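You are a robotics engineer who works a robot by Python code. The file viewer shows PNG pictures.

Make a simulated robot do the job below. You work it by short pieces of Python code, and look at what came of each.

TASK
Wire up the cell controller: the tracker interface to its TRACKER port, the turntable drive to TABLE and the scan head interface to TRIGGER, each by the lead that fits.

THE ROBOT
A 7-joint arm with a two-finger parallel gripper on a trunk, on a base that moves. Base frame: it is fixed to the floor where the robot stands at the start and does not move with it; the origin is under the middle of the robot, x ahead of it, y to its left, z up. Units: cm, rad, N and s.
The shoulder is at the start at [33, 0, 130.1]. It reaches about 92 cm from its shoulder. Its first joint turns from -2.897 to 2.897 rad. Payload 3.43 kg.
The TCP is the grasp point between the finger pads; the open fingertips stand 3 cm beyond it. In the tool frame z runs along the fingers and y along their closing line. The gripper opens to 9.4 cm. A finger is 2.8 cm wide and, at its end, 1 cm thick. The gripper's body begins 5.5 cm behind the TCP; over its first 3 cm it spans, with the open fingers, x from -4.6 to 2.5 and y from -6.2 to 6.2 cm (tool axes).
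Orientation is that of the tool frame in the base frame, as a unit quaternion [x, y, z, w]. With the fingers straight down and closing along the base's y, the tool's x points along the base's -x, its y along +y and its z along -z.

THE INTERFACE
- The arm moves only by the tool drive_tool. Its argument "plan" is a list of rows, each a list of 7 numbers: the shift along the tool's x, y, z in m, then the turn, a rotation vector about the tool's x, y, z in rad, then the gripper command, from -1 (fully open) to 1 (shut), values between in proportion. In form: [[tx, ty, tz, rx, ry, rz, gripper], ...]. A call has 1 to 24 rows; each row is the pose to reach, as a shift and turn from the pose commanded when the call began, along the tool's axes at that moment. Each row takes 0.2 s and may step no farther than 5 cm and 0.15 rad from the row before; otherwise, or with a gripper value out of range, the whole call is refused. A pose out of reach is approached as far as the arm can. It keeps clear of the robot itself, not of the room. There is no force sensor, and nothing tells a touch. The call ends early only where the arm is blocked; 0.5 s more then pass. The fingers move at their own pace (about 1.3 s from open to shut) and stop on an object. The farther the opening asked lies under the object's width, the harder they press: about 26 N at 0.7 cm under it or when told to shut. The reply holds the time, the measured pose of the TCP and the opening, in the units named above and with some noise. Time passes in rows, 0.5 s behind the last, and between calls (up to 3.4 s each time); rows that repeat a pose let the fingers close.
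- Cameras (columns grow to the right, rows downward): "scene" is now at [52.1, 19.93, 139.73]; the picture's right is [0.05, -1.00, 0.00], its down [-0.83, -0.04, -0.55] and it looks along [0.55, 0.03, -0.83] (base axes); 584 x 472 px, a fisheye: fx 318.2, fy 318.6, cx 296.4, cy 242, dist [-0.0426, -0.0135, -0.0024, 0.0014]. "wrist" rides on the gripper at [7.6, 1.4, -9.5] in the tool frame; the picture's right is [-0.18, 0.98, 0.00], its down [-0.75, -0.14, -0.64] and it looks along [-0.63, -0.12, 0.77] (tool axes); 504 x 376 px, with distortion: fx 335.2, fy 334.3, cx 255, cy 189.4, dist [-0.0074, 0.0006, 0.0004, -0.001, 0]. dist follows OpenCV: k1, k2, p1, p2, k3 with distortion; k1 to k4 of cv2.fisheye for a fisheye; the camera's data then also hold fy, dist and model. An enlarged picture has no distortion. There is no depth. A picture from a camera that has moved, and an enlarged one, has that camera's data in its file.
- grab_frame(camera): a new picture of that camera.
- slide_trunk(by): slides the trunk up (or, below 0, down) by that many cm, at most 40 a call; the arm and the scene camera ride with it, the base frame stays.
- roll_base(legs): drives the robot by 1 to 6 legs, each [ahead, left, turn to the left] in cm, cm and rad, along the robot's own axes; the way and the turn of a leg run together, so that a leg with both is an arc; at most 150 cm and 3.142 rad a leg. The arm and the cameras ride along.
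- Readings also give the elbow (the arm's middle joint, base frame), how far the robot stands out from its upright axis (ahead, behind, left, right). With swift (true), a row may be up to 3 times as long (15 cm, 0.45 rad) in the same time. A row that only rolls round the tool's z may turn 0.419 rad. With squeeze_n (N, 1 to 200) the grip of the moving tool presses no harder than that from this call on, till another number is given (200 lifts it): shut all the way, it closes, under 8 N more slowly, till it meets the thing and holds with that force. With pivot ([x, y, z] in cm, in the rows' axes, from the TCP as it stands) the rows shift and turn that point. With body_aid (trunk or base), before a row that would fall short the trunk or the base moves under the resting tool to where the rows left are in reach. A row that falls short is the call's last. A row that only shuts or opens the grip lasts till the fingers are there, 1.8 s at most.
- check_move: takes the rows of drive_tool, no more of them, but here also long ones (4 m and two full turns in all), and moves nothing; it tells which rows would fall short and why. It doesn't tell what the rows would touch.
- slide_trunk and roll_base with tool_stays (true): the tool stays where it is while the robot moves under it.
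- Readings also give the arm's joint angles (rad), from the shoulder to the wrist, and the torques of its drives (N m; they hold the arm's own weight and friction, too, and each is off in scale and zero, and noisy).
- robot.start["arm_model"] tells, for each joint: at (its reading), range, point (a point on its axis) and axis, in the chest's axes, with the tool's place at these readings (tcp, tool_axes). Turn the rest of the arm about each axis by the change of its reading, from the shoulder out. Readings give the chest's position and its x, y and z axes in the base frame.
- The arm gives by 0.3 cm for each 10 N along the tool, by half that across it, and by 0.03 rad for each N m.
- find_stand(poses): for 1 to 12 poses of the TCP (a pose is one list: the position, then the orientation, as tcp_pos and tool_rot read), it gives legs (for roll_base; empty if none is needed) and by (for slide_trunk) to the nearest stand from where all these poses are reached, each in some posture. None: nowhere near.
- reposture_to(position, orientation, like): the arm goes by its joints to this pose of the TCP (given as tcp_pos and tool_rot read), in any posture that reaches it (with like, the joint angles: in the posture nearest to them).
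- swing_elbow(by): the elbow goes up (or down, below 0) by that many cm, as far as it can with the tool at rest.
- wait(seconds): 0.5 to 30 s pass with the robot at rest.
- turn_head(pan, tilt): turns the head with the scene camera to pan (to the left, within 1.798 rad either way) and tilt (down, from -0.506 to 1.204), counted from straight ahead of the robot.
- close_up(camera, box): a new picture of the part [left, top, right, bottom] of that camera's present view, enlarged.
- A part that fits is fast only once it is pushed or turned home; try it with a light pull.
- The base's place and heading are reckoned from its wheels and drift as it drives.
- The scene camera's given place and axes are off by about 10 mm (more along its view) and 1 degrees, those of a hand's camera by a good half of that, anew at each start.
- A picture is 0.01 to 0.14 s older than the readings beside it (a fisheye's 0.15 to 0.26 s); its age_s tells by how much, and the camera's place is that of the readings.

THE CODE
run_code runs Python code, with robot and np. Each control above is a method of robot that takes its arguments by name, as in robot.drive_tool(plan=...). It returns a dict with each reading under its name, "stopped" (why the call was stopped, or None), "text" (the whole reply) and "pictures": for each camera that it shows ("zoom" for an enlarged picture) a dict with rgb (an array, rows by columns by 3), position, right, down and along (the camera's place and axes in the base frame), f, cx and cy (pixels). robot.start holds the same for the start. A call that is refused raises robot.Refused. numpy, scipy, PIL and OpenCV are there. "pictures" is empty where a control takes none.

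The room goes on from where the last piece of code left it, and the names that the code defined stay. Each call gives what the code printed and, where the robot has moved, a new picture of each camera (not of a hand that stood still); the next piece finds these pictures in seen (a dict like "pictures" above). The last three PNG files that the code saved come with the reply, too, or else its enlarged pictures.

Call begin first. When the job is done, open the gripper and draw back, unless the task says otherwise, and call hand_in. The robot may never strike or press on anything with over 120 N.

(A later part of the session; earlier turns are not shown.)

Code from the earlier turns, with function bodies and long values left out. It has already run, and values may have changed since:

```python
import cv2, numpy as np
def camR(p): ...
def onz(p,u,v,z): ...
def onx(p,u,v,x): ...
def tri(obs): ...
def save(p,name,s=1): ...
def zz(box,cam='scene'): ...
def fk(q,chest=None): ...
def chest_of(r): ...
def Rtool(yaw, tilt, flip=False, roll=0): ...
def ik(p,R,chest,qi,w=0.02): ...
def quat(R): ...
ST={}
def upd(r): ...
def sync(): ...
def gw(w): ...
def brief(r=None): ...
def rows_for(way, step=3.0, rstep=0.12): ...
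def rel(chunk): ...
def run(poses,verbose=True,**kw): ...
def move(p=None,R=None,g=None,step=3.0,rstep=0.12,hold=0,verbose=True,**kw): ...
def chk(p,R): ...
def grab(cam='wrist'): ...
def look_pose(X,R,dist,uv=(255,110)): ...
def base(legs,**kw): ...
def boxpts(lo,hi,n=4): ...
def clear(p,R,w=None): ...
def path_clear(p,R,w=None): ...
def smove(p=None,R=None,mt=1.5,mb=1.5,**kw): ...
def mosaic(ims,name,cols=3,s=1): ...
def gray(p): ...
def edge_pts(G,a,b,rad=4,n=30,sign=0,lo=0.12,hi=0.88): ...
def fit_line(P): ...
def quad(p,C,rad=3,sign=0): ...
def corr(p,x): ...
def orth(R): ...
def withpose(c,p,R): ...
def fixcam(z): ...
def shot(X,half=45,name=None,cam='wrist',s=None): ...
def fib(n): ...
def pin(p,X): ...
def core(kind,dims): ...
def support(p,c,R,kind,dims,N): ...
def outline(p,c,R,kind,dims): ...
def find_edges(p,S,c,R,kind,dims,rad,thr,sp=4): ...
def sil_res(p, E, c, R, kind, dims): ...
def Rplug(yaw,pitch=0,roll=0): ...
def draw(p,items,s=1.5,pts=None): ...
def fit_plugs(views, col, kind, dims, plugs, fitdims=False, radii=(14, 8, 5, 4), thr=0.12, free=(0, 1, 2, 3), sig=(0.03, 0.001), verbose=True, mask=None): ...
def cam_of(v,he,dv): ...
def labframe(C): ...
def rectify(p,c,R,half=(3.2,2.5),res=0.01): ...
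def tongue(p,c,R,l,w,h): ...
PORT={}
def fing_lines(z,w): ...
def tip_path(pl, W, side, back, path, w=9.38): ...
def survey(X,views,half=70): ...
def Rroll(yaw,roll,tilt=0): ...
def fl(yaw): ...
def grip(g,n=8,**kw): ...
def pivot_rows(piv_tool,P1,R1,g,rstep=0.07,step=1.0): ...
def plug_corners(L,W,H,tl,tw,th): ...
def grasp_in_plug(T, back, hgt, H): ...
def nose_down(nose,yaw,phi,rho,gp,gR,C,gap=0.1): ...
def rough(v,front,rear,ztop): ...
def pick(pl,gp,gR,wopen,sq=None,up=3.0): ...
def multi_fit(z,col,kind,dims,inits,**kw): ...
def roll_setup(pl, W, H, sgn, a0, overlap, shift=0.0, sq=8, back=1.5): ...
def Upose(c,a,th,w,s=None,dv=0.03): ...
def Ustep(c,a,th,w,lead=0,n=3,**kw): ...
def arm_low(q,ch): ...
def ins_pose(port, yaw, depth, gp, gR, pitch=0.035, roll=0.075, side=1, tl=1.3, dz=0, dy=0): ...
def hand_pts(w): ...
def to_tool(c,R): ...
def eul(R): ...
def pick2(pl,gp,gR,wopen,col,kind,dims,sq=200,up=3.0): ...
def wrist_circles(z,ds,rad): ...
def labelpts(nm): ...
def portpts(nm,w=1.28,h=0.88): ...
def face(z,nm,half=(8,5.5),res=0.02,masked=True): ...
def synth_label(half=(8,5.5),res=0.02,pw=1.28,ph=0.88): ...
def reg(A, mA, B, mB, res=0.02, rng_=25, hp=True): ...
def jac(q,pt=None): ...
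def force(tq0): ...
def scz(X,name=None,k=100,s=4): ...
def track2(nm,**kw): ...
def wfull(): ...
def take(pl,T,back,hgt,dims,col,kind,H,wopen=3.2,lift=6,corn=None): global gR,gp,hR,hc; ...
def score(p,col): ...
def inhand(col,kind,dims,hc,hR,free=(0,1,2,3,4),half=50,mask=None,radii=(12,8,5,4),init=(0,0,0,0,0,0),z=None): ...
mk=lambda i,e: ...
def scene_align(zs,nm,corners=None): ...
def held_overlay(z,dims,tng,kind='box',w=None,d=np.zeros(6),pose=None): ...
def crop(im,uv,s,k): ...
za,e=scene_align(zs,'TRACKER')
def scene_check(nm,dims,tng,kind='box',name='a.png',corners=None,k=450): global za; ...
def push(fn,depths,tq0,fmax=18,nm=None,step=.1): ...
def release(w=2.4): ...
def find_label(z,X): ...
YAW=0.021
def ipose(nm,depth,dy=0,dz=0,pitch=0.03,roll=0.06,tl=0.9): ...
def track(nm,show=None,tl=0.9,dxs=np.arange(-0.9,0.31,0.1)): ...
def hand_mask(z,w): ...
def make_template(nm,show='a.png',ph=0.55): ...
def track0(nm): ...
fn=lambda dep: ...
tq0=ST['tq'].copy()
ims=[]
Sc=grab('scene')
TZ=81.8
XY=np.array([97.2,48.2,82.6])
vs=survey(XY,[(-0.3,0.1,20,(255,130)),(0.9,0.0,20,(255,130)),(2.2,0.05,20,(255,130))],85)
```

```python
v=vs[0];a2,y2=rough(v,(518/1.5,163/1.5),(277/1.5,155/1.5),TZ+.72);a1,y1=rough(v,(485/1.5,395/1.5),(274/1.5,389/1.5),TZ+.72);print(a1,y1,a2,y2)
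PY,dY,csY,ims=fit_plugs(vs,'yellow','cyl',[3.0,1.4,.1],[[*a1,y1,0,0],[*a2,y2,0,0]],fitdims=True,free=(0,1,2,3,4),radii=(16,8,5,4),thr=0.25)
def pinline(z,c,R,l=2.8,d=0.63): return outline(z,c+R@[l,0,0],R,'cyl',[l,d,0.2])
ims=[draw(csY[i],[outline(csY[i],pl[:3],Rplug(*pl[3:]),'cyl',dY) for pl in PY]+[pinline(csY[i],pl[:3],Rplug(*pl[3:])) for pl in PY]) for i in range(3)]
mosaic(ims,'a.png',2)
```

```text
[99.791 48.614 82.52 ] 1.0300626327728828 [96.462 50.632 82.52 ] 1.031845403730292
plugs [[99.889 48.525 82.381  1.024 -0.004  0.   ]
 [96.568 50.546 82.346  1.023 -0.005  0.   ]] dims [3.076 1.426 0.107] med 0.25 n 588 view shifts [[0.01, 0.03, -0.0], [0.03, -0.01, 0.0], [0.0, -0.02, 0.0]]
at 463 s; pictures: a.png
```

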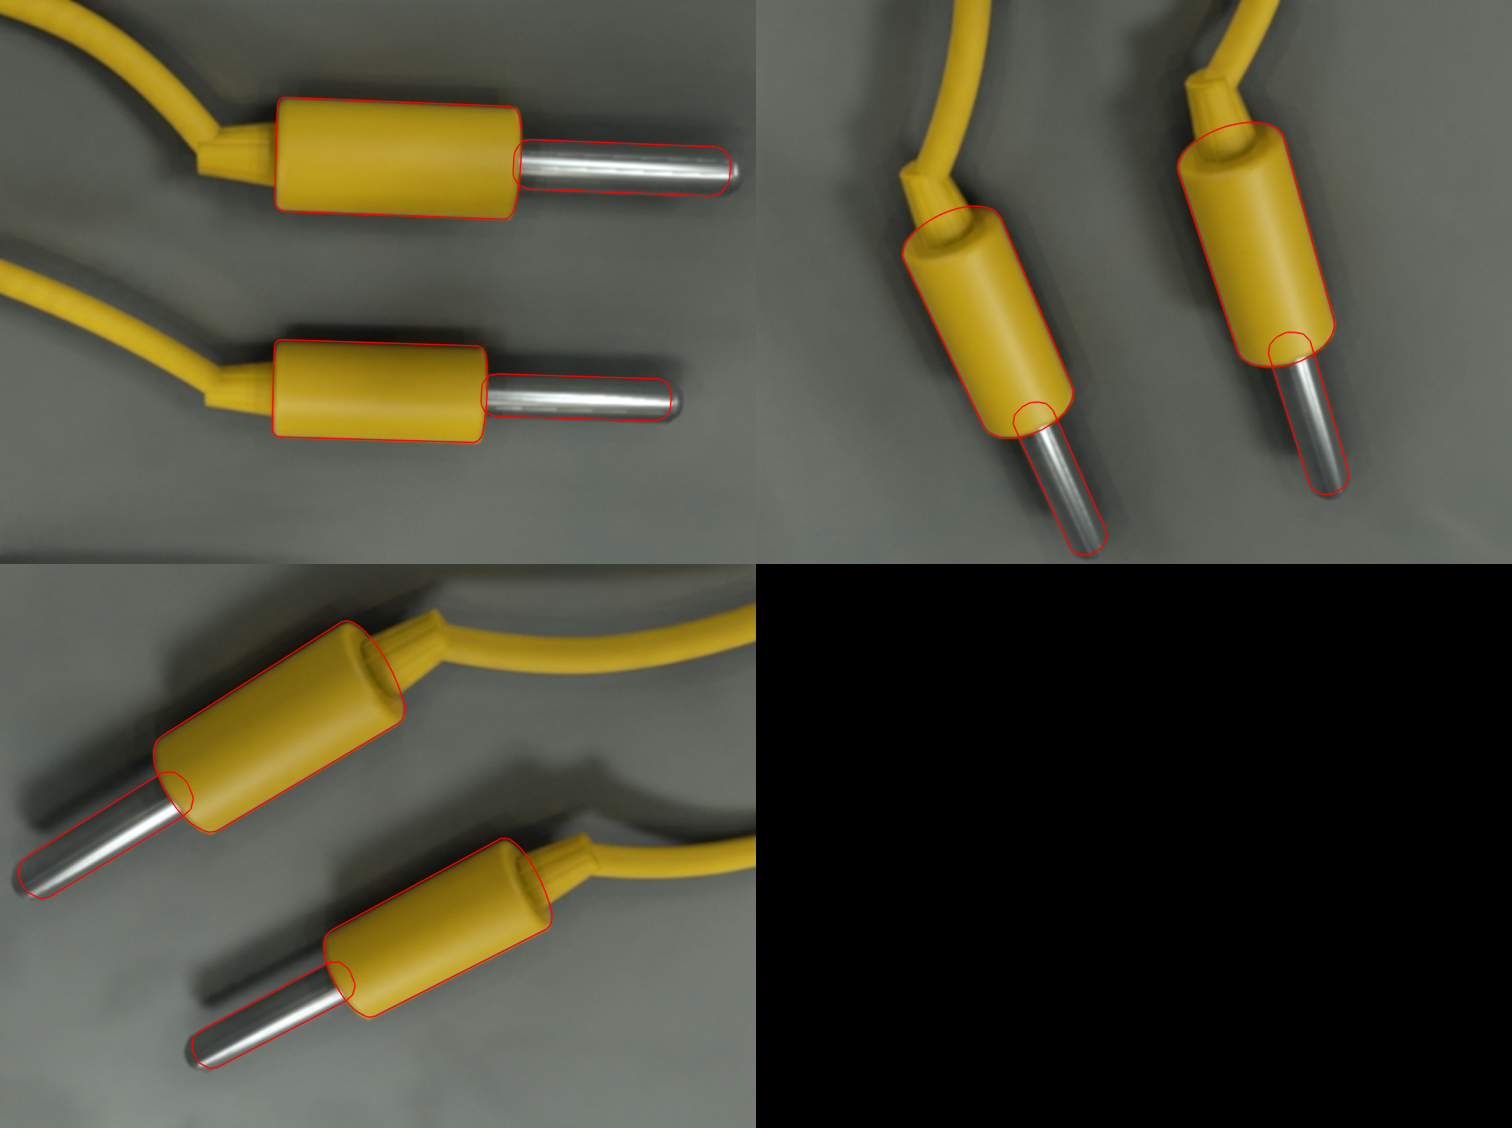

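```python
dY=np.array([3.04,1.42,0.107])
TZ=81.69
gp,gR=grasp_in_plug(0.35,3.0,0.15,1.4)
pl=PY[0].copy();pl[2]=TZ+0.7;pl[4]=0
z0,P0,im0=pick2(pl,gp,gR,2.7,'yellow','cyl',dY)
h1=to_tool(P0[:3],Rplug(P0[3]))[0];hR=gR.T;dd=hR.T@(h1-(-gR.T@gp));print('offset in plug frame',dd)
z=shot(pl[:3],70);save(draw(z,[outline(z,P0[:3],Rplug(P0[3]),'cyl',dY),pinline(z,P0[:3],Rplug(P0[3]),2.95)],2),'a.png')
```

```text
t 468.1 p [98.4, 46.12, 85.24] cmd [98.48 46.21 85.14] dR [ 0.004 -0.    -0.002] w 2.67 q [0.449, 1.237, -1.972, 2.068, 0.838, -1.134, 0.761] stop None
[-0.02 15.24  9.02  3.5  -1.18  0.24  0.06]
plugs [[99.782 48.457 82.471  1.021  0.     0.   ]] dims [3.04  1.42  0.107] med 0.5 n 174 view shifts [[0.0, 0.0, 0.0]]
offset in plug frame [-0.114  0.056  0.081]
at 468 s; pictures: scene, wrist, a.png
```

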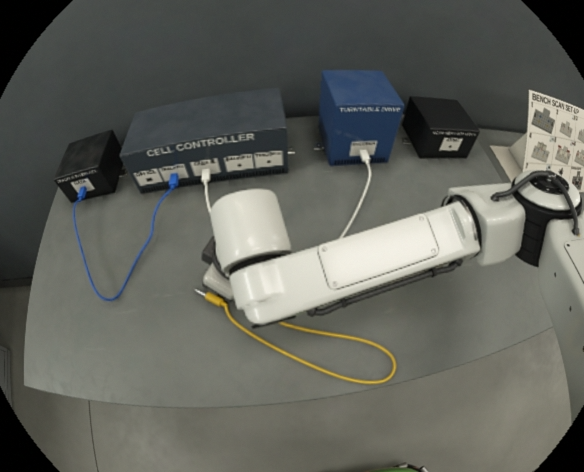

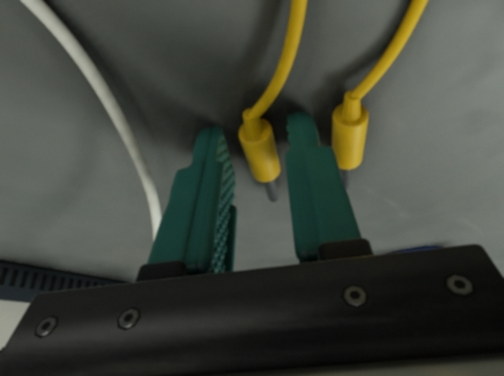

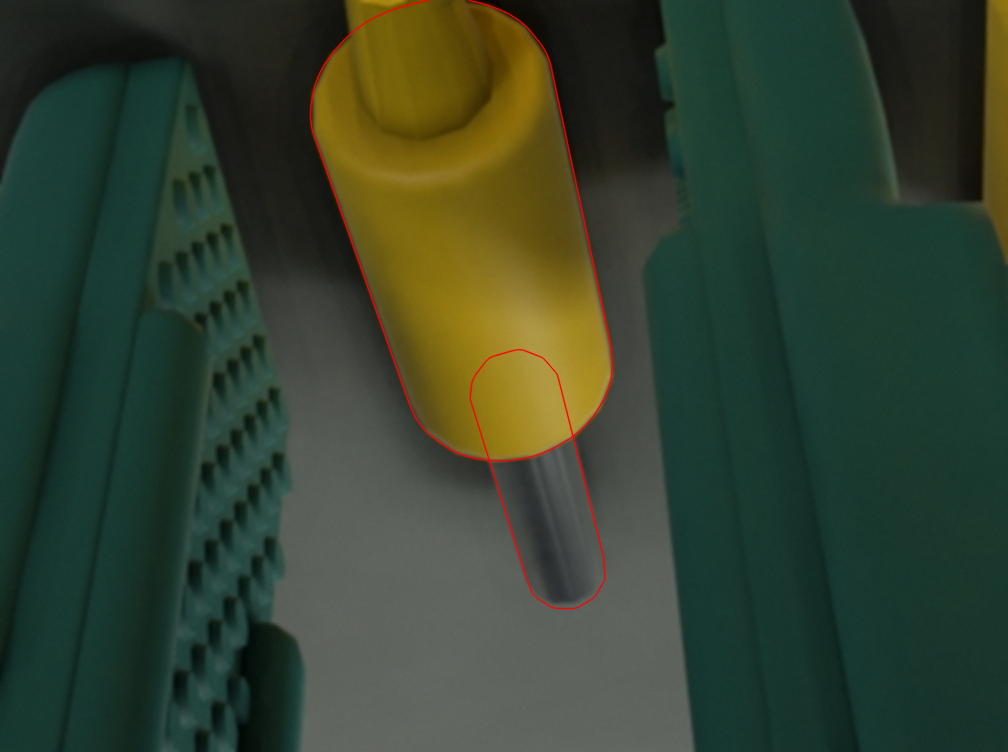

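```python
hc=-gR.T@gp+hR@np.array([dd[0]/2,0,dd[2]+0.6*dd[0]/2])
grip(1,8,squeeze_n=200);print(ST['tq'])
def ycheck(half=70):
    z=shot(ST['cp']+ST['cR']@(hc-0.5*hR[:,0]),half);z['cp']=-hR.T@hc;z['cR']=hR.T;fixcam(z)
    return draw(z,[outline(z,np.zeros(3),np.eye(3),'cyl',dY),pinline(z,np.zeros(3),np.eye(3),2.95)]),z
im1,_=ycheck()
move(ST['cp']+[0,0,8],step=1)
im2,zY=ycheck();mosaic([im1,im2],'a.png',2)
```

```text
t 470.3 p [98.42, 46.11, 85.24] cmd [98.48 46.21 85.14] dR [ 0.003 -0.001 -0.003] w 1.26 q [0.449, 1.237, -1.972, 2.066, 0.838, -1.134, 0.759] stop None
[-0.21 14.77  8.41  3.52 -0.96  0.37  0.07]
t 472.3 p [98.46, 46.02, 93.38] cmd [98.48 46.21 93.14] dR [ 0.004 -0.    -0.002] w 1.26 q [0.454, 1.358, -1.831, 2.187, 1.0, -1.229, 0.784] stop None
at 472 s; pictures: scene, wrist, a.png
```

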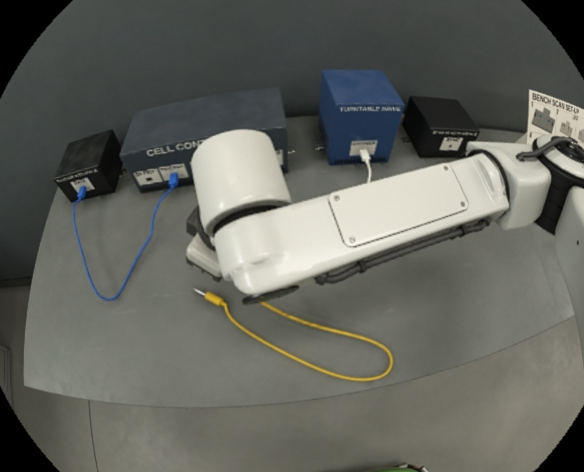

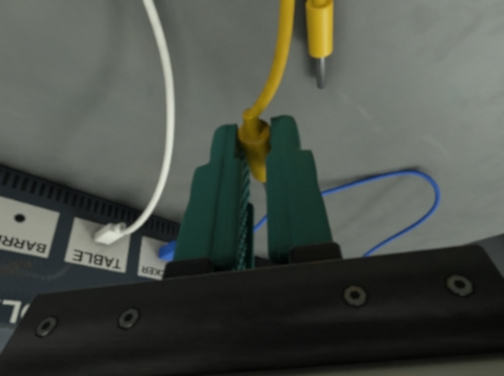

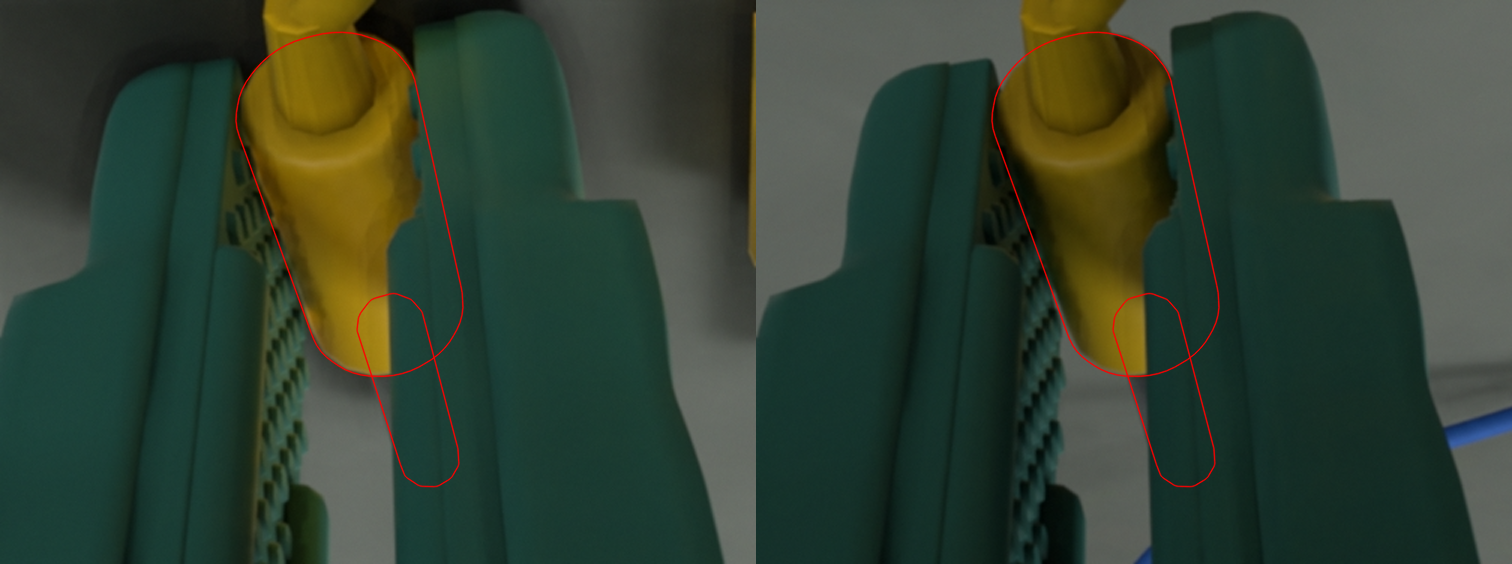

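```python
gp,gR=-hR.T@hc,hR.T;ST['tl']=2.95
ST['held']=plug_corners(4.0,1.5,1.5,3.0,0.7,0.7)@hR.T+hc
smove([106,36,97],Rtool(0.4,0.35),step=1.0,rstep=.07)
smove([109,15,97],Rtool(0.0,0.35),step=1.0,rstep=.07)
```

```text
t 475.6 p [106.01, 35.9, 97.18] cmd [106.  36.  97.] dR [0.005 0.    0.002] w 1.26 q [0.621, 1.382, -1.74, 2.161, 0.998, -1.391, 1.175] stop None
t 480.4 p [109.03, 14.91, 97.07] cmd [109.  15.  97.] dR [-0.003  0.004  0.004] w 1.26 q [1.025, 1.403, -1.74, 2.147, 1.021, -1.377, 1.157] stop None
at 480 s; pictures: scene, wrist
```

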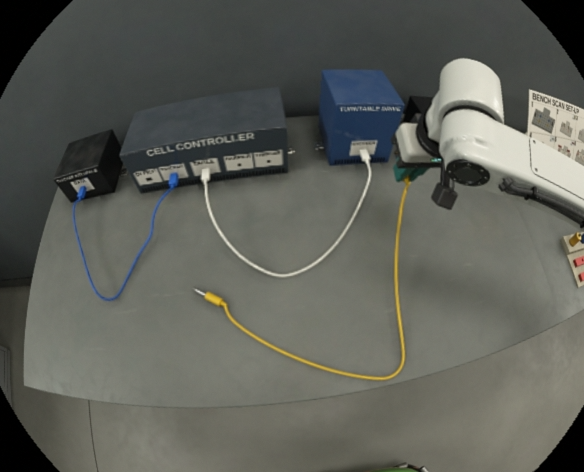

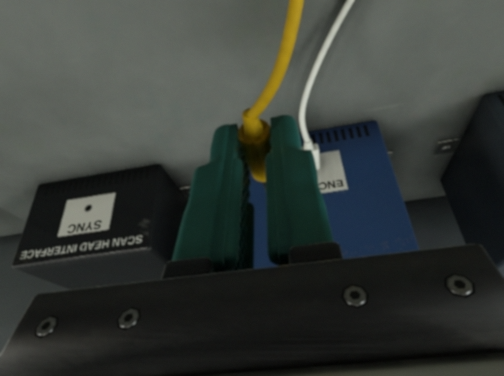

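```python
def ypose(nm,depth,dy=0,dz=0,pitch=0.0,dyaw=0.0,roll=0.0):
    Rp=Rplug(YAW+dyaw,pitch,roll);f,l=fl(YAW)
    tip=PORT[nm]+depth*f+dy*l+[0,0,dz];c=tip-Rp@[2.95,0,0]
    return c+Rp@gp,Rp@gR
TZ=81.9
p,R=ypose('SYNC',-4,dy=0,dz=6);smove(p,R,step=1.0,rstep=.07)
p,R=ypose('SYNC',-1.5,dy=0,dz=4.0);smove(p,R,step=.8,hold=2)
z=shot(PORT['SYNC']+[0,0,.7],80);save(draw(z,[pin(z,labelpts('SYNC'))[0]],1.5),'b.png')
p,R=ypose('SYNC',-1.5,dy=-4.2,dz=0);smove(p,R,step=.8,hold=2)
d=make_template('SYNC',ph=0.72)
```

```text
t 485.3 p [115.81, -5.59, 95.18] cmd [115.87  -5.38  95.14] dR [ 0.001  0.002 -0.003] w 1.26 q [1.145, 1.428, -1.702, 1.66, 1.236, -1.15, 0.545] stop None
t 486.8 p [118.28, -5.53, 93.05] cmd [118.37  -5.33  93.14] dR [ 0.001  0.002 -0.003] w 1.26 q [1.068, 1.401, -1.716, 1.532, 1.237, -1.11, 0.503] stop None
t 488.9 p [118.51, -9.76, 89.1] cmd [118.46  -9.53  89.14] dR [ 0.001  0.002 -0.003] w 1.26 q [1.059, 1.351, -1.742, 1.377, 1.258, -1.035, 0.365] stop None
label shift [ 0.069 -0.056] 0.994
at 489 s; pictures: scene, wrist, b.png, a.png
```

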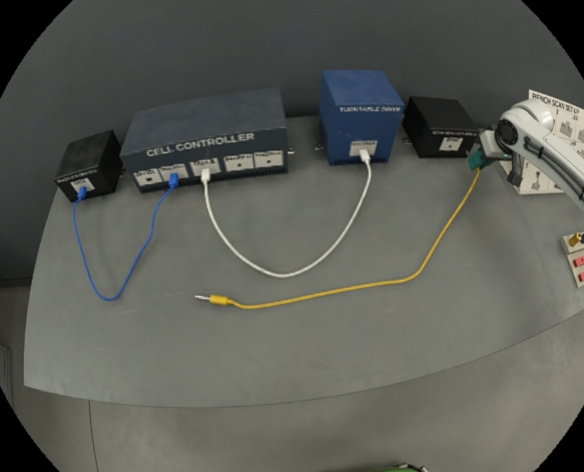

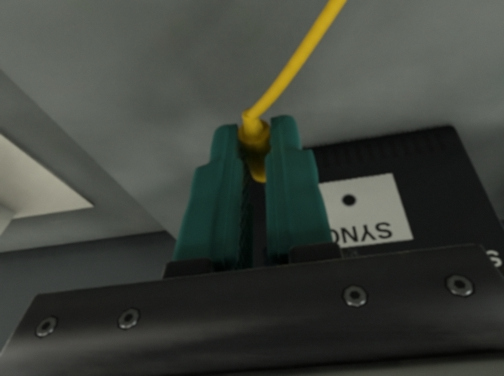

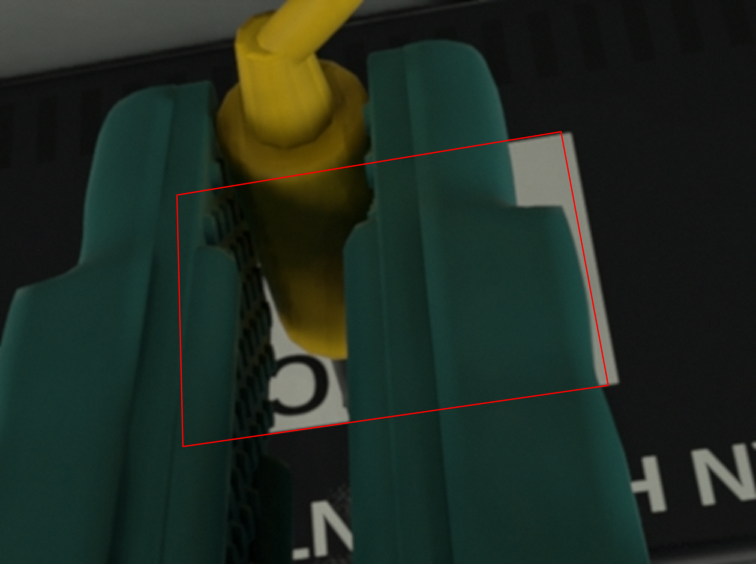

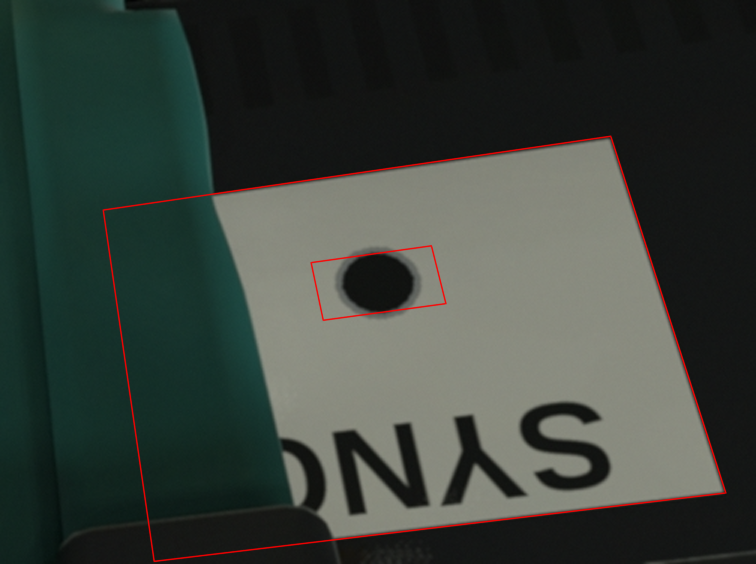

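```python
def yoverlay(z):
    R=ST['cR']@hR;c=ST['cp']+ST['cR']@hc
    return [outline(z,c,R,'cyl',dY),outline(z,c+R@[2.95,0,0],R,'cyl',[2.95,0.63,0.3])]
def yscene(nm,name='a.png',k=400,corners=None,align=True):
    global za
    zs=shot(PORT[nm]-[1.5,0,0],25,None,'scene')
    if align: za,e=scene_align(zs,nm,corners);print(e.round(2))
    else: za=zs
    uv=pin(za,PORT[nm]-[1.5,0,0])[0][0]
    mosaic([crop(draw(za,[],5),uv,5,k),crop(draw(za,yoverlay(za)+[pin(za,labelpts(nm))[0]],5),uv,5,k)],name,2,.9)
off=np.array([0.0,0.0])
fn=lambda dep:ypose('SYNC',dep,dy=off[0],dz=off[1])
p,R=fn(-1.5);smove(p,R,step=.8,verbose=False);p,R=fn(-0.6);move(p,R,step=.25,hold=2);tq0=ST['tq'].copy()
track0('SYNC')
yscene('SYNC')
z=shot(PORT['SYNC'],80);save(draw(z,[pin(z,labelpts('SYNC'))[0]]+yoverlay(z),1.5),'b.png')
```

```text
t 491.8 p [119.15, -5.33, 89.24] cmd [119.27  -5.24  89.09] dR [ 0.001  0.002 -0.003] w 1.26 q [1.025, 1.333, -1.738, 1.44, 1.194, -1.063, 0.475] stop None
   face shift [ 0.011 -0.032] 0.717 label [ 0.081 -0.116] 0.0
[-0.1   0.04  0.1  -0.01 -0.05  0.01  0.06 -0.04]
at 492 s; pictures: scene, wrist, a.png, b.png
```

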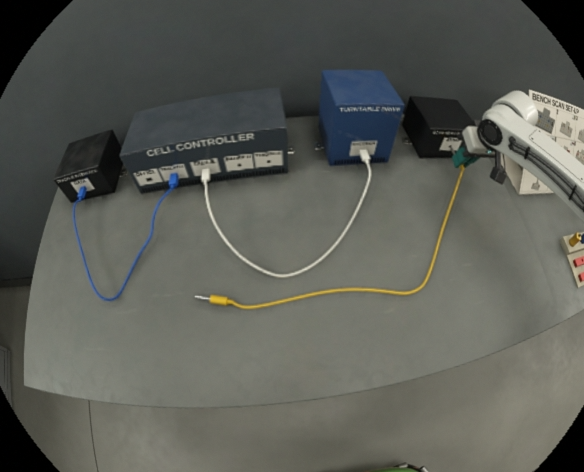

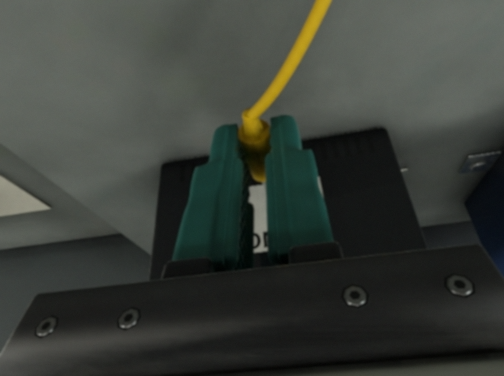

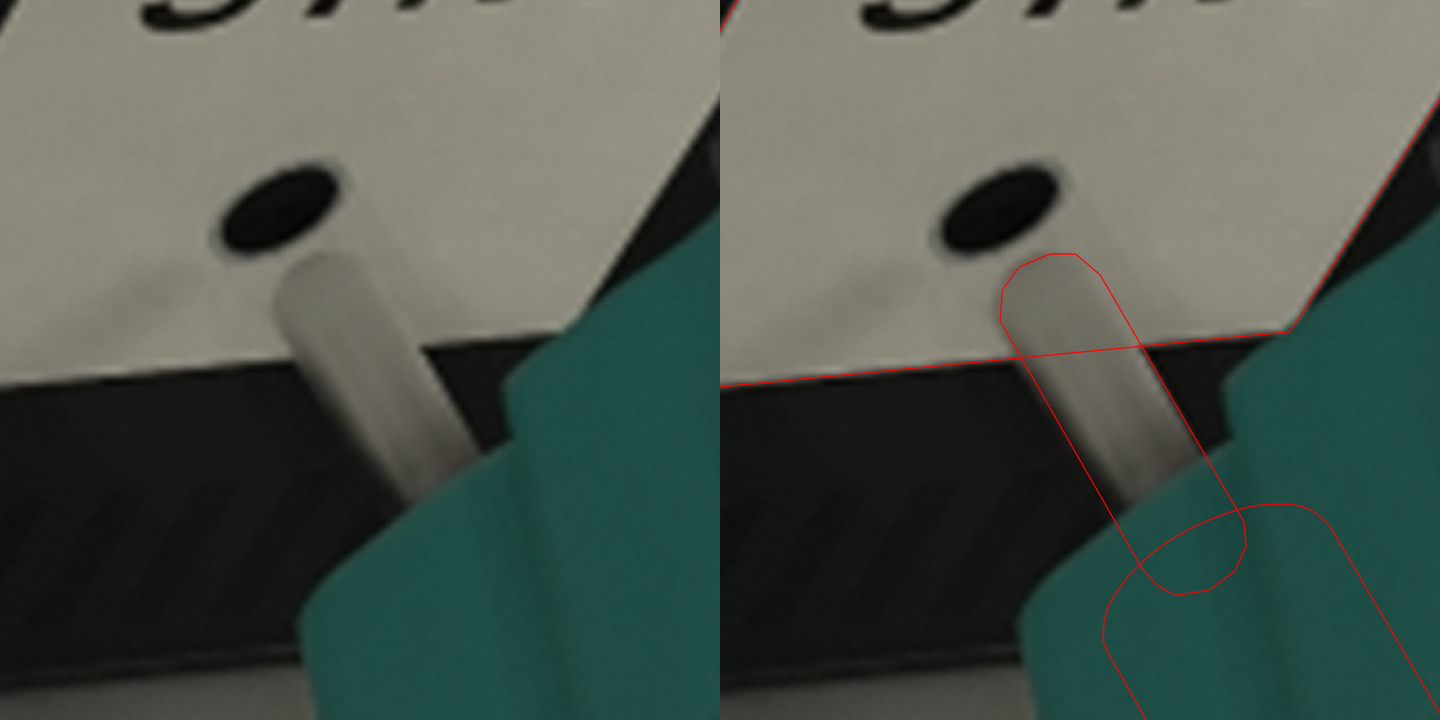

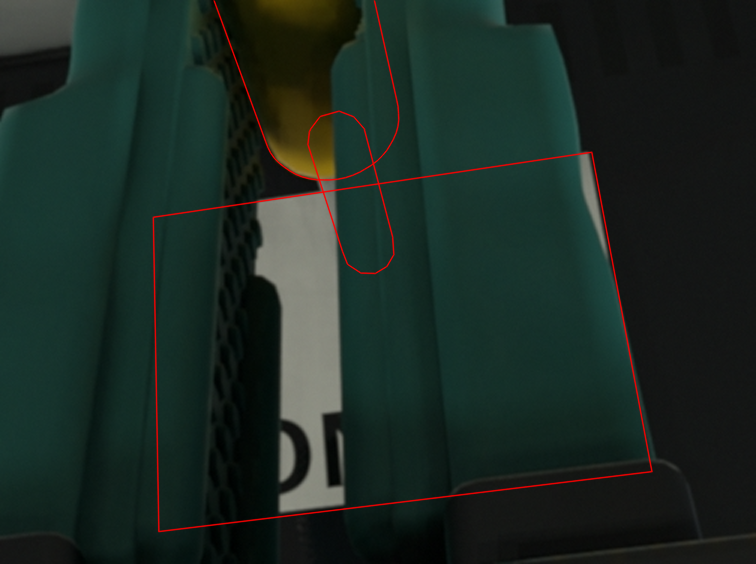

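```python
off=np.array([0.0,-0.015])
ims=[]
for dep in [-0.1,0.25,0.6,1.0,1.5,2.0]:
    push(fn,[dep],tq0,step=.15);ims.append(scz(PORT['SYNC']-[0.5,0,0],k=70))
    if np.linalg.norm(force(tq0))>13: break
mosaic(ims,'a.png',3,.8)
```

```text
-0.1 F [ 0.6  0.1 -0.5] lag [ 0.07 -0.01  0.11] dR [ 0.001  0.002 -0.003] w 1.26
0.25 F [ 0.9 -0.1 -0.9] lag [-0.01 -0.06 -0.01] dR [ 0.001  0.002 -0.003] w 1.26
0.6 F [ 1.4 -1.1 -1.7] lag [-0.01 -0.11 -0.  ] dR [0.002 0.    0.002] w 1.26
1.0 F [ 2.3 -2.  -2.2] lag [ 0.04 -0.16  0.05] dR [0.002 0.    0.002] w 1.26
1.5 F [ 4.3 -1.7 -2.9] lag [ 0.05 -0.09  0.15] dR [-0.002  0.002 -0.001] w 1.26
2.0 F [ 6.2 -2.  -3.1] lag [-0.26 -0.16  0.04] dR [ 0.     0.002 -0.001] w 1.26
at 498 s; pictures: scene, wrist, a.png
```

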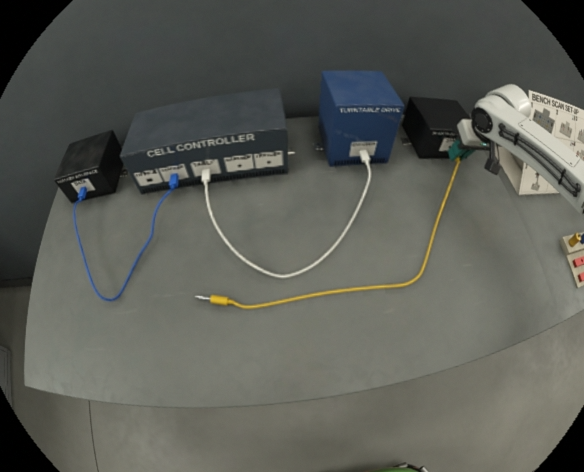

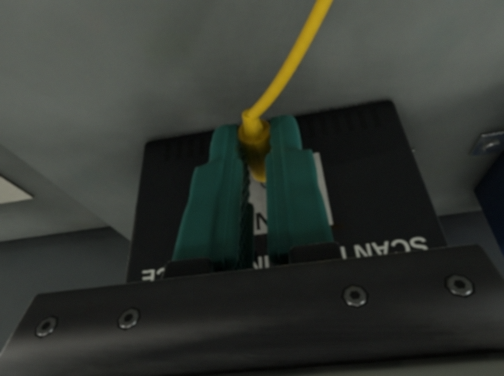

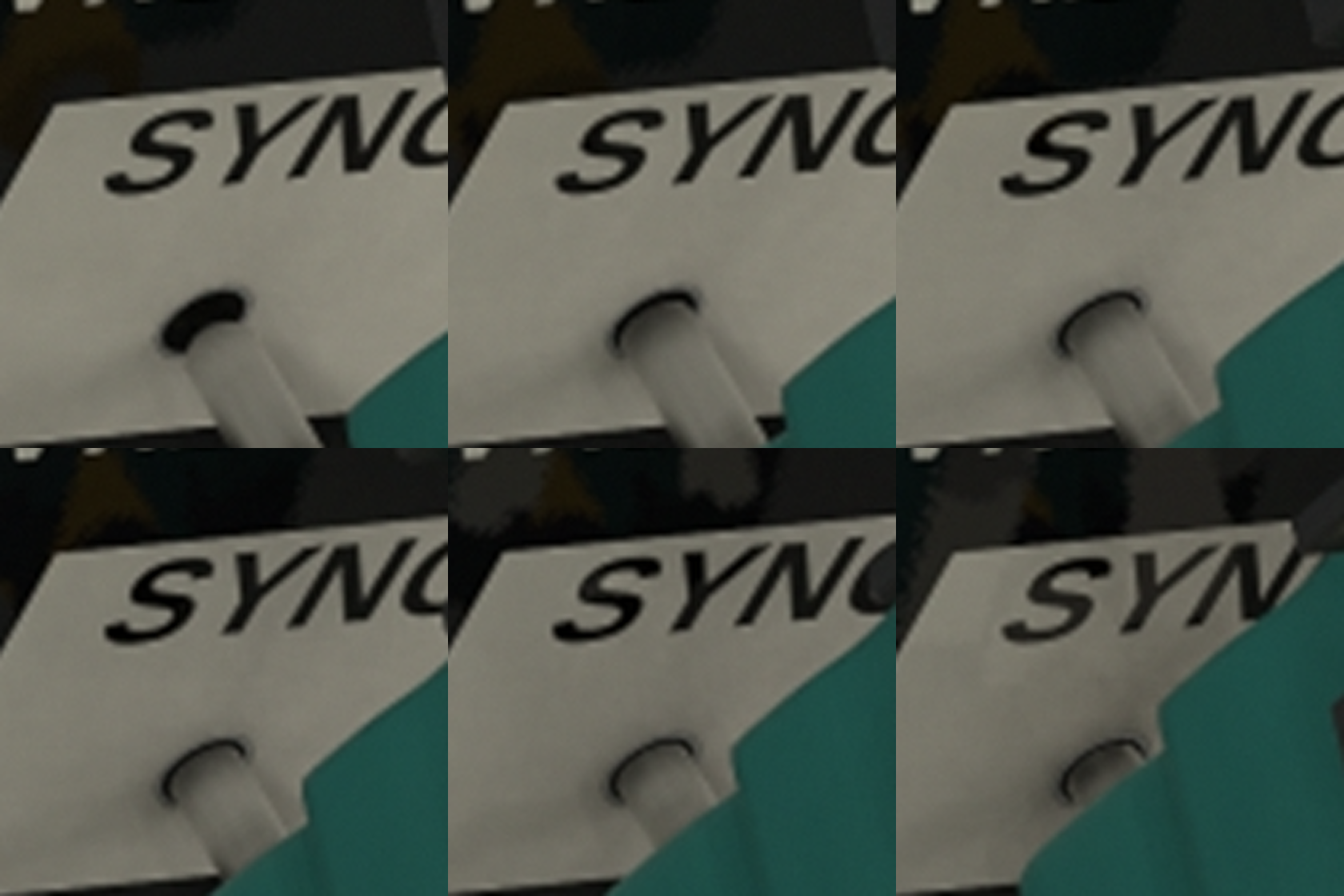

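```python
off=np.array([0.04,0.035])
ims=[]
for dep in [2.4,2.8,3.1,3.3,3.5,3.7]:
    push(fn,[dep],tq0,step=.12,fmax=30);z=shot(PORT['SYNC']+[0,0,.7],80);ims.append(z)
    if np.linalg.norm(force(tq0))>22: break
mosaic(ims,'a.png',3)
im,_=ycheck();save(im,'b.png')
```

```text
2.4 F [12.6 -1.  -3.4] lag [-0.5  -0.14  0.12] dR [-0.002  0.008 -0.001] w 1.26
2.8 F [10.3 -1.8 -3. ] lag [-0.32 -0.14  0.05] dR [-0.002  0.008  0.001] w 1.26
3.1 F [10.8 -1.6 -3.4] lag [-0.3  -0.06 -0.04] dR [-0.002  0.008 -0.001] w 1.26
3.3 F [10.3 -0.7 -3.1] lag [-0.27 -0.17  0.02] dR [-0.002  0.008 -0.001] w 1.26
3.5 F [13.4 -1.4 -2.9] lag [-0.4  -0.04  0.14] dR [-0.002  0.008 -0.001] w 1.26
3.7 F [19.8 -2.5 -2.3] lag [-0.57 -0.06  0.15] dR [0.004 0.014 0.   ] w 1.26
at 503 s; pictures: scene, wrist, a.png, b.png
```

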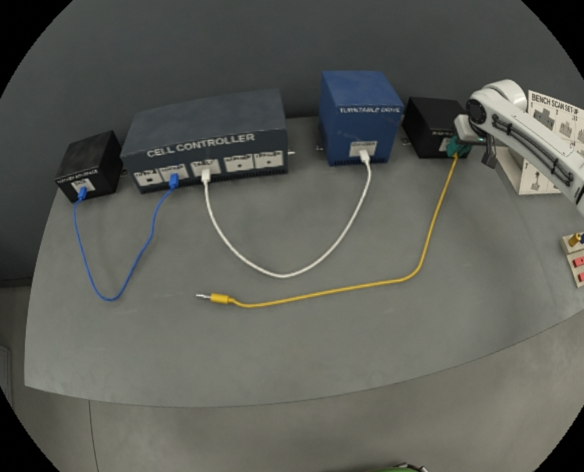

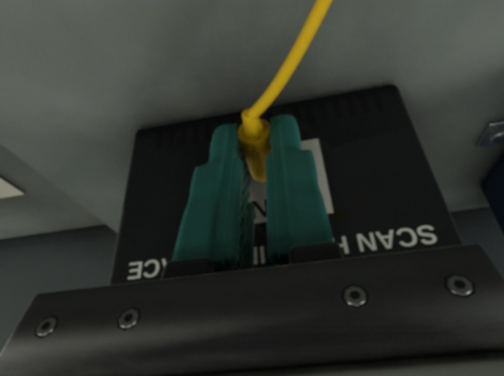

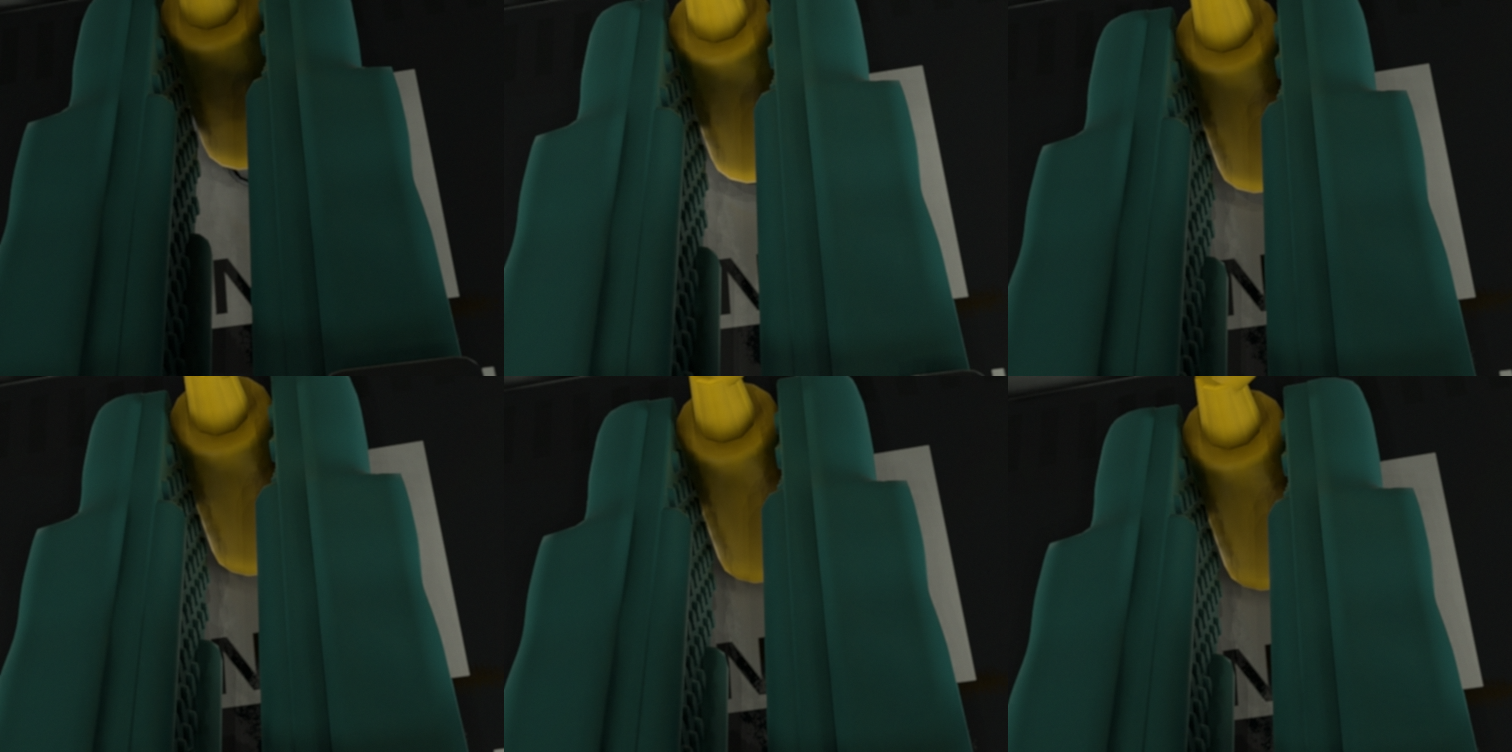

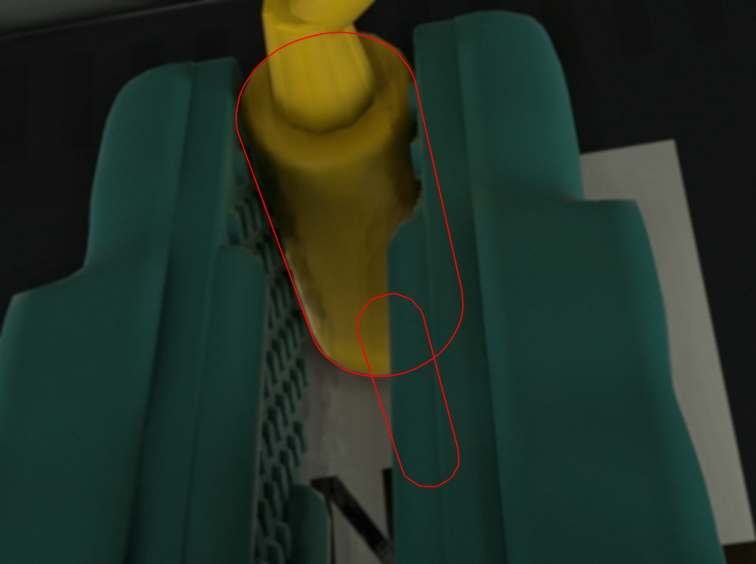

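```python
ims=[]
for dep in [3.85,3.05,2.8,3.7,3.1]:
    push(fn,[dep],tq0,step=.2,fmax=30);z=shot(PORT['SYNC']+[0,0,.7],80);ims.append(z)
grip(gw(3.2),6);ST['held']=None
f,l=fl(YAW)
move(ST['cp']-0.6*f+[0,0,1.5],step=.5,verbose=False);move(ST['cp']-3*f+[0,0,4],step=1,g=-1,hold=4)
ims.append(shot(PORT['SYNC']+[0,0,.7],80));mosaic(ims,'a.png',3)
scz(PORT['SYNC']-[1,0,0],'b.png',k=110);
```

```text
3.85 F [25.4 -4.  -3.9] lag [-0.85 -0.16  0.08] dR [ 0.002  0.025 -0.   ] w 1.27
3.05 F [ 1.5 -0.3  0.3] lag [-0.   -0.15 -0.07] dR [ 0.001  0.008 -0.003] w 1.29
2.8 F [-4.6  0.7  0.8] lag [ 0.23 -0.15 -0.09] dR [-0.002  0.    -0.001] w 1.29
3.7 F [19.1 -2.2 -1.7] lag [-0.61 -0.19 -0.02] dR [ 0.001  0.018 -0.003] w 1.29
3.1 F [ 5.3 -1.   2.3] lag [-0.03 -0.17 -0.04] dR [ 0.001  0.011 -0.003] w 1.29
t 509.7 p [123.02, -5.31, 89.26] cmd [122.96  -5.12  89.12] dR [-0.001  0.002 -0.003] w 3.16 q [0.899, 1.351, -1.721, 1.244, 1.272, -1.037, 0.389] stop None
t 512.8 p [119.31, -5.39, 94.63] cmd [119.36  -5.2   94.62] dR [0.004 0.    0.   ] w 9.39 q [1.038, 1.424, -1.698, 1.499, 1.272, -1.121, 0.487] stop None
at 513 s; pictures: scene, wrist, a.png, b.png
```

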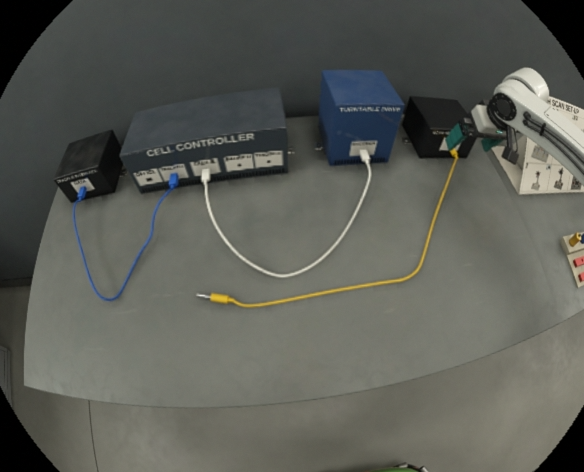

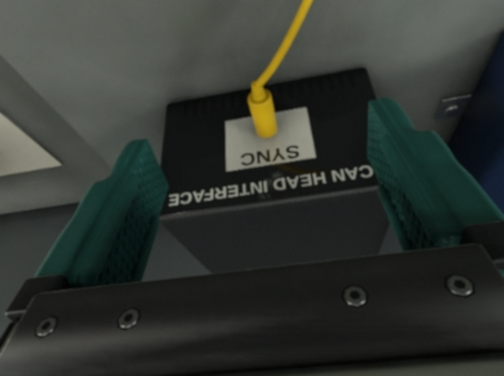

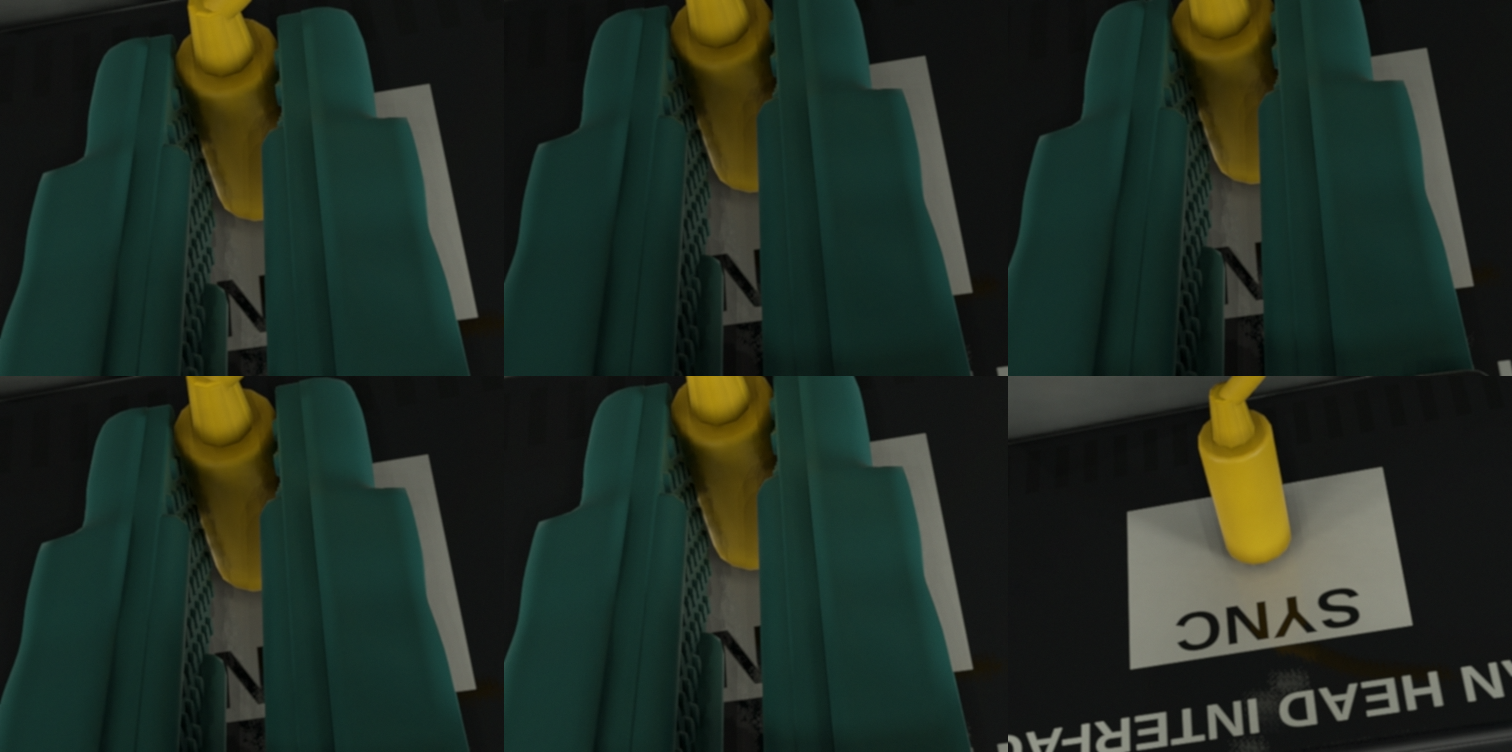

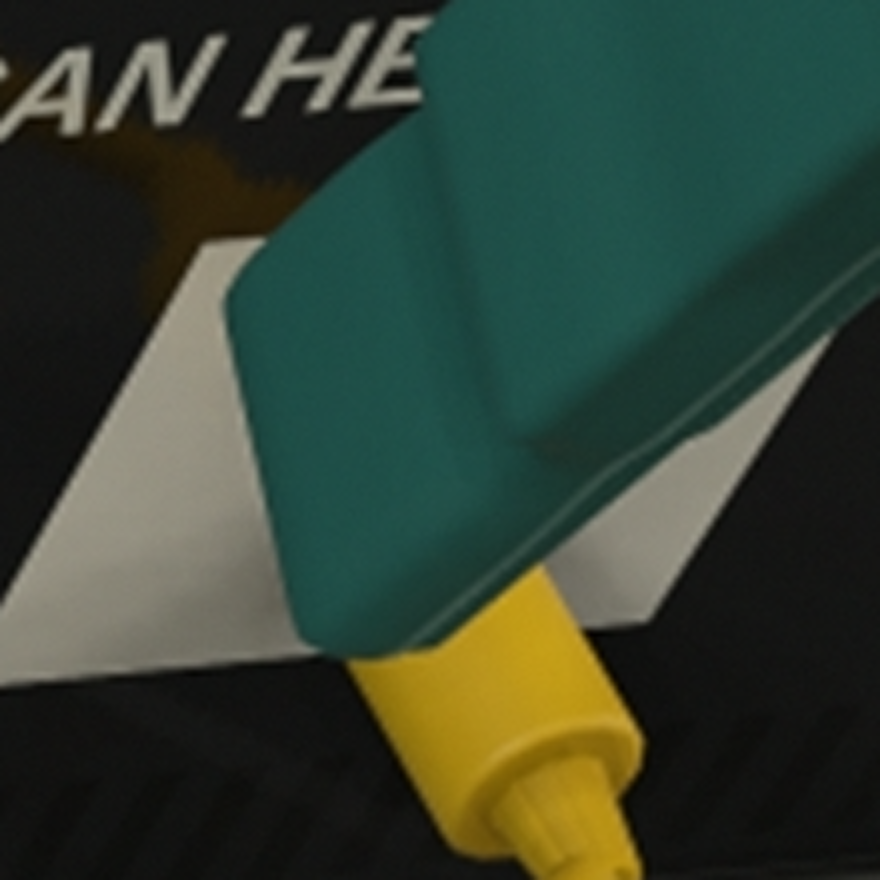

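```python
Sc=grab('scene');a,ya=rough(Sc,(210,297),(227,300),82.4);print(a,ya)
smove([110,0,98],Rtool(0.1,0.15),verbose=False)
TZ=81.69
smove([95,42,96],Rtool(1.0,0.0),rstep=0.1,verbose=False)
XY=a-0.3*fl(ya)[0]
vs=survey(XY,[(ya+0.9,0.05,19,(255,130)),(ya-1.2,0.1,19,(255,130)),(ya-.1,0.0,19,(255,130))],85);brief()
mosaic(vs,'a.png',3)
```

```text
[95.909 50.192 82.4  ] 1.3086337930399217
t 526.0 p [94.99, 48.43, 89.67] cmd [94.86 48.4  89.35] dR [-0.001  0.002  0.004] w 9.39 q [0.216, 1.349, -1.803, 2.014, 1.271, -1.463, 0.611] stop None
at 526 s; pictures: scene, wrist, a.png
```

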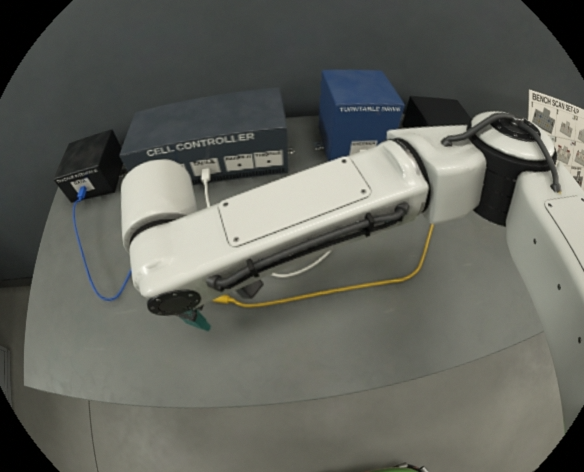

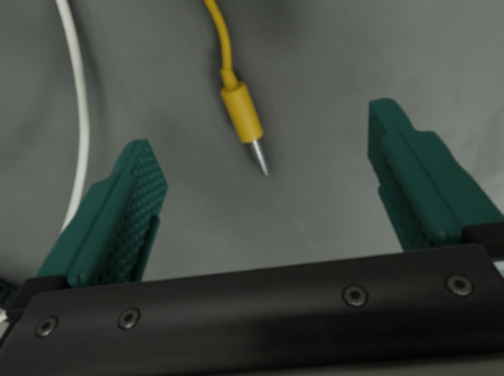

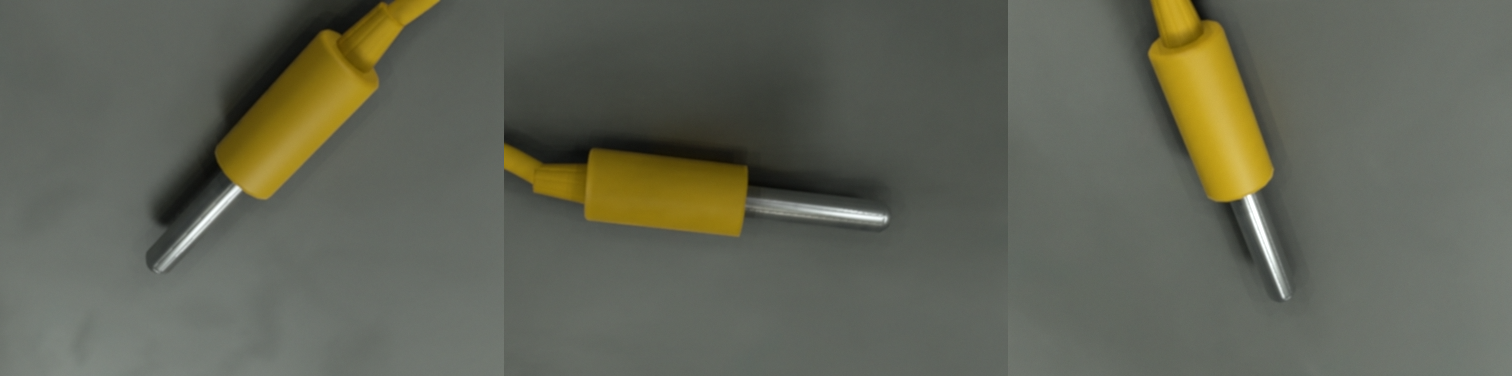

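```python
a,ya=rough(vs[1],(745-504,201),(587-504,184),TZ+.72);print(a,ya)
PY,_,csY,ims=fit_plugs(vs,'yellow','cyl',[3.07,1.426,.107],[[*a,ya,0,0]],free=(0,1,2,3,4),radii=(16,8,5,4),thr=0.25);mosaic(ims,'b.png',3,.7)
gp,gR=grasp_in_plug(0.35,3.0,0.15,1.4)
pl=PY[0].copy();pl[2]=max(pl[2]+0.02,82.36);pl[4]=0
z0,P0,im0=pick2(pl,gp,gR,2.9,'yellow','cyl',dY)
h1=to_tool(P0[:3],Rplug(P0[3]))[0];hR=gR.T;dd=hR.T@(h1-(-gR.T@gp));print('offset in plug frame',dd)
z=shot(pl[:3],70);save(draw(z,[outline(z,P0[:3],Rplug(P0[3]),'cyl',dY),pinline(z,P0[:3],Rplug(P0[3]),2.95)],1.5),'a.png')
```

```text
[96.108 49.676 82.41 ] 1.3444327978907469
plugs [[96.138 49.649 82.312  1.336 -0.003  0.   ]] dims [3.07  1.426 0.107] med 0.34 n 324 view shifts [[0.01, -0.03, -0.0], [0.01, -0.02, -0.01], [-0.01, 0.03, -0.0]]
t 529.5 p [95.61, 46.91, 85.23] cmd [95.51 47.01 85.11] dR [-0.002  0.004 -0.005] w 2.9 q [0.466, 1.199, -1.937, 2.107, 0.927, -1.147, 0.424] stop None
[-0.5  14.47  8.51  3.61 -1.12  0.44  0.05]
plugs [[96.104 49.762 82.311  1.343  0.     0.   ]] dims [3.04  1.42  0.107] med 0.54 n 177 view shifts [[0.0, 0.0, 0.0]]
offset in plug frame [ 0.102  0.06  -0.049]
at 530 s; pictures: scene, wrist, b.png, a.png
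```

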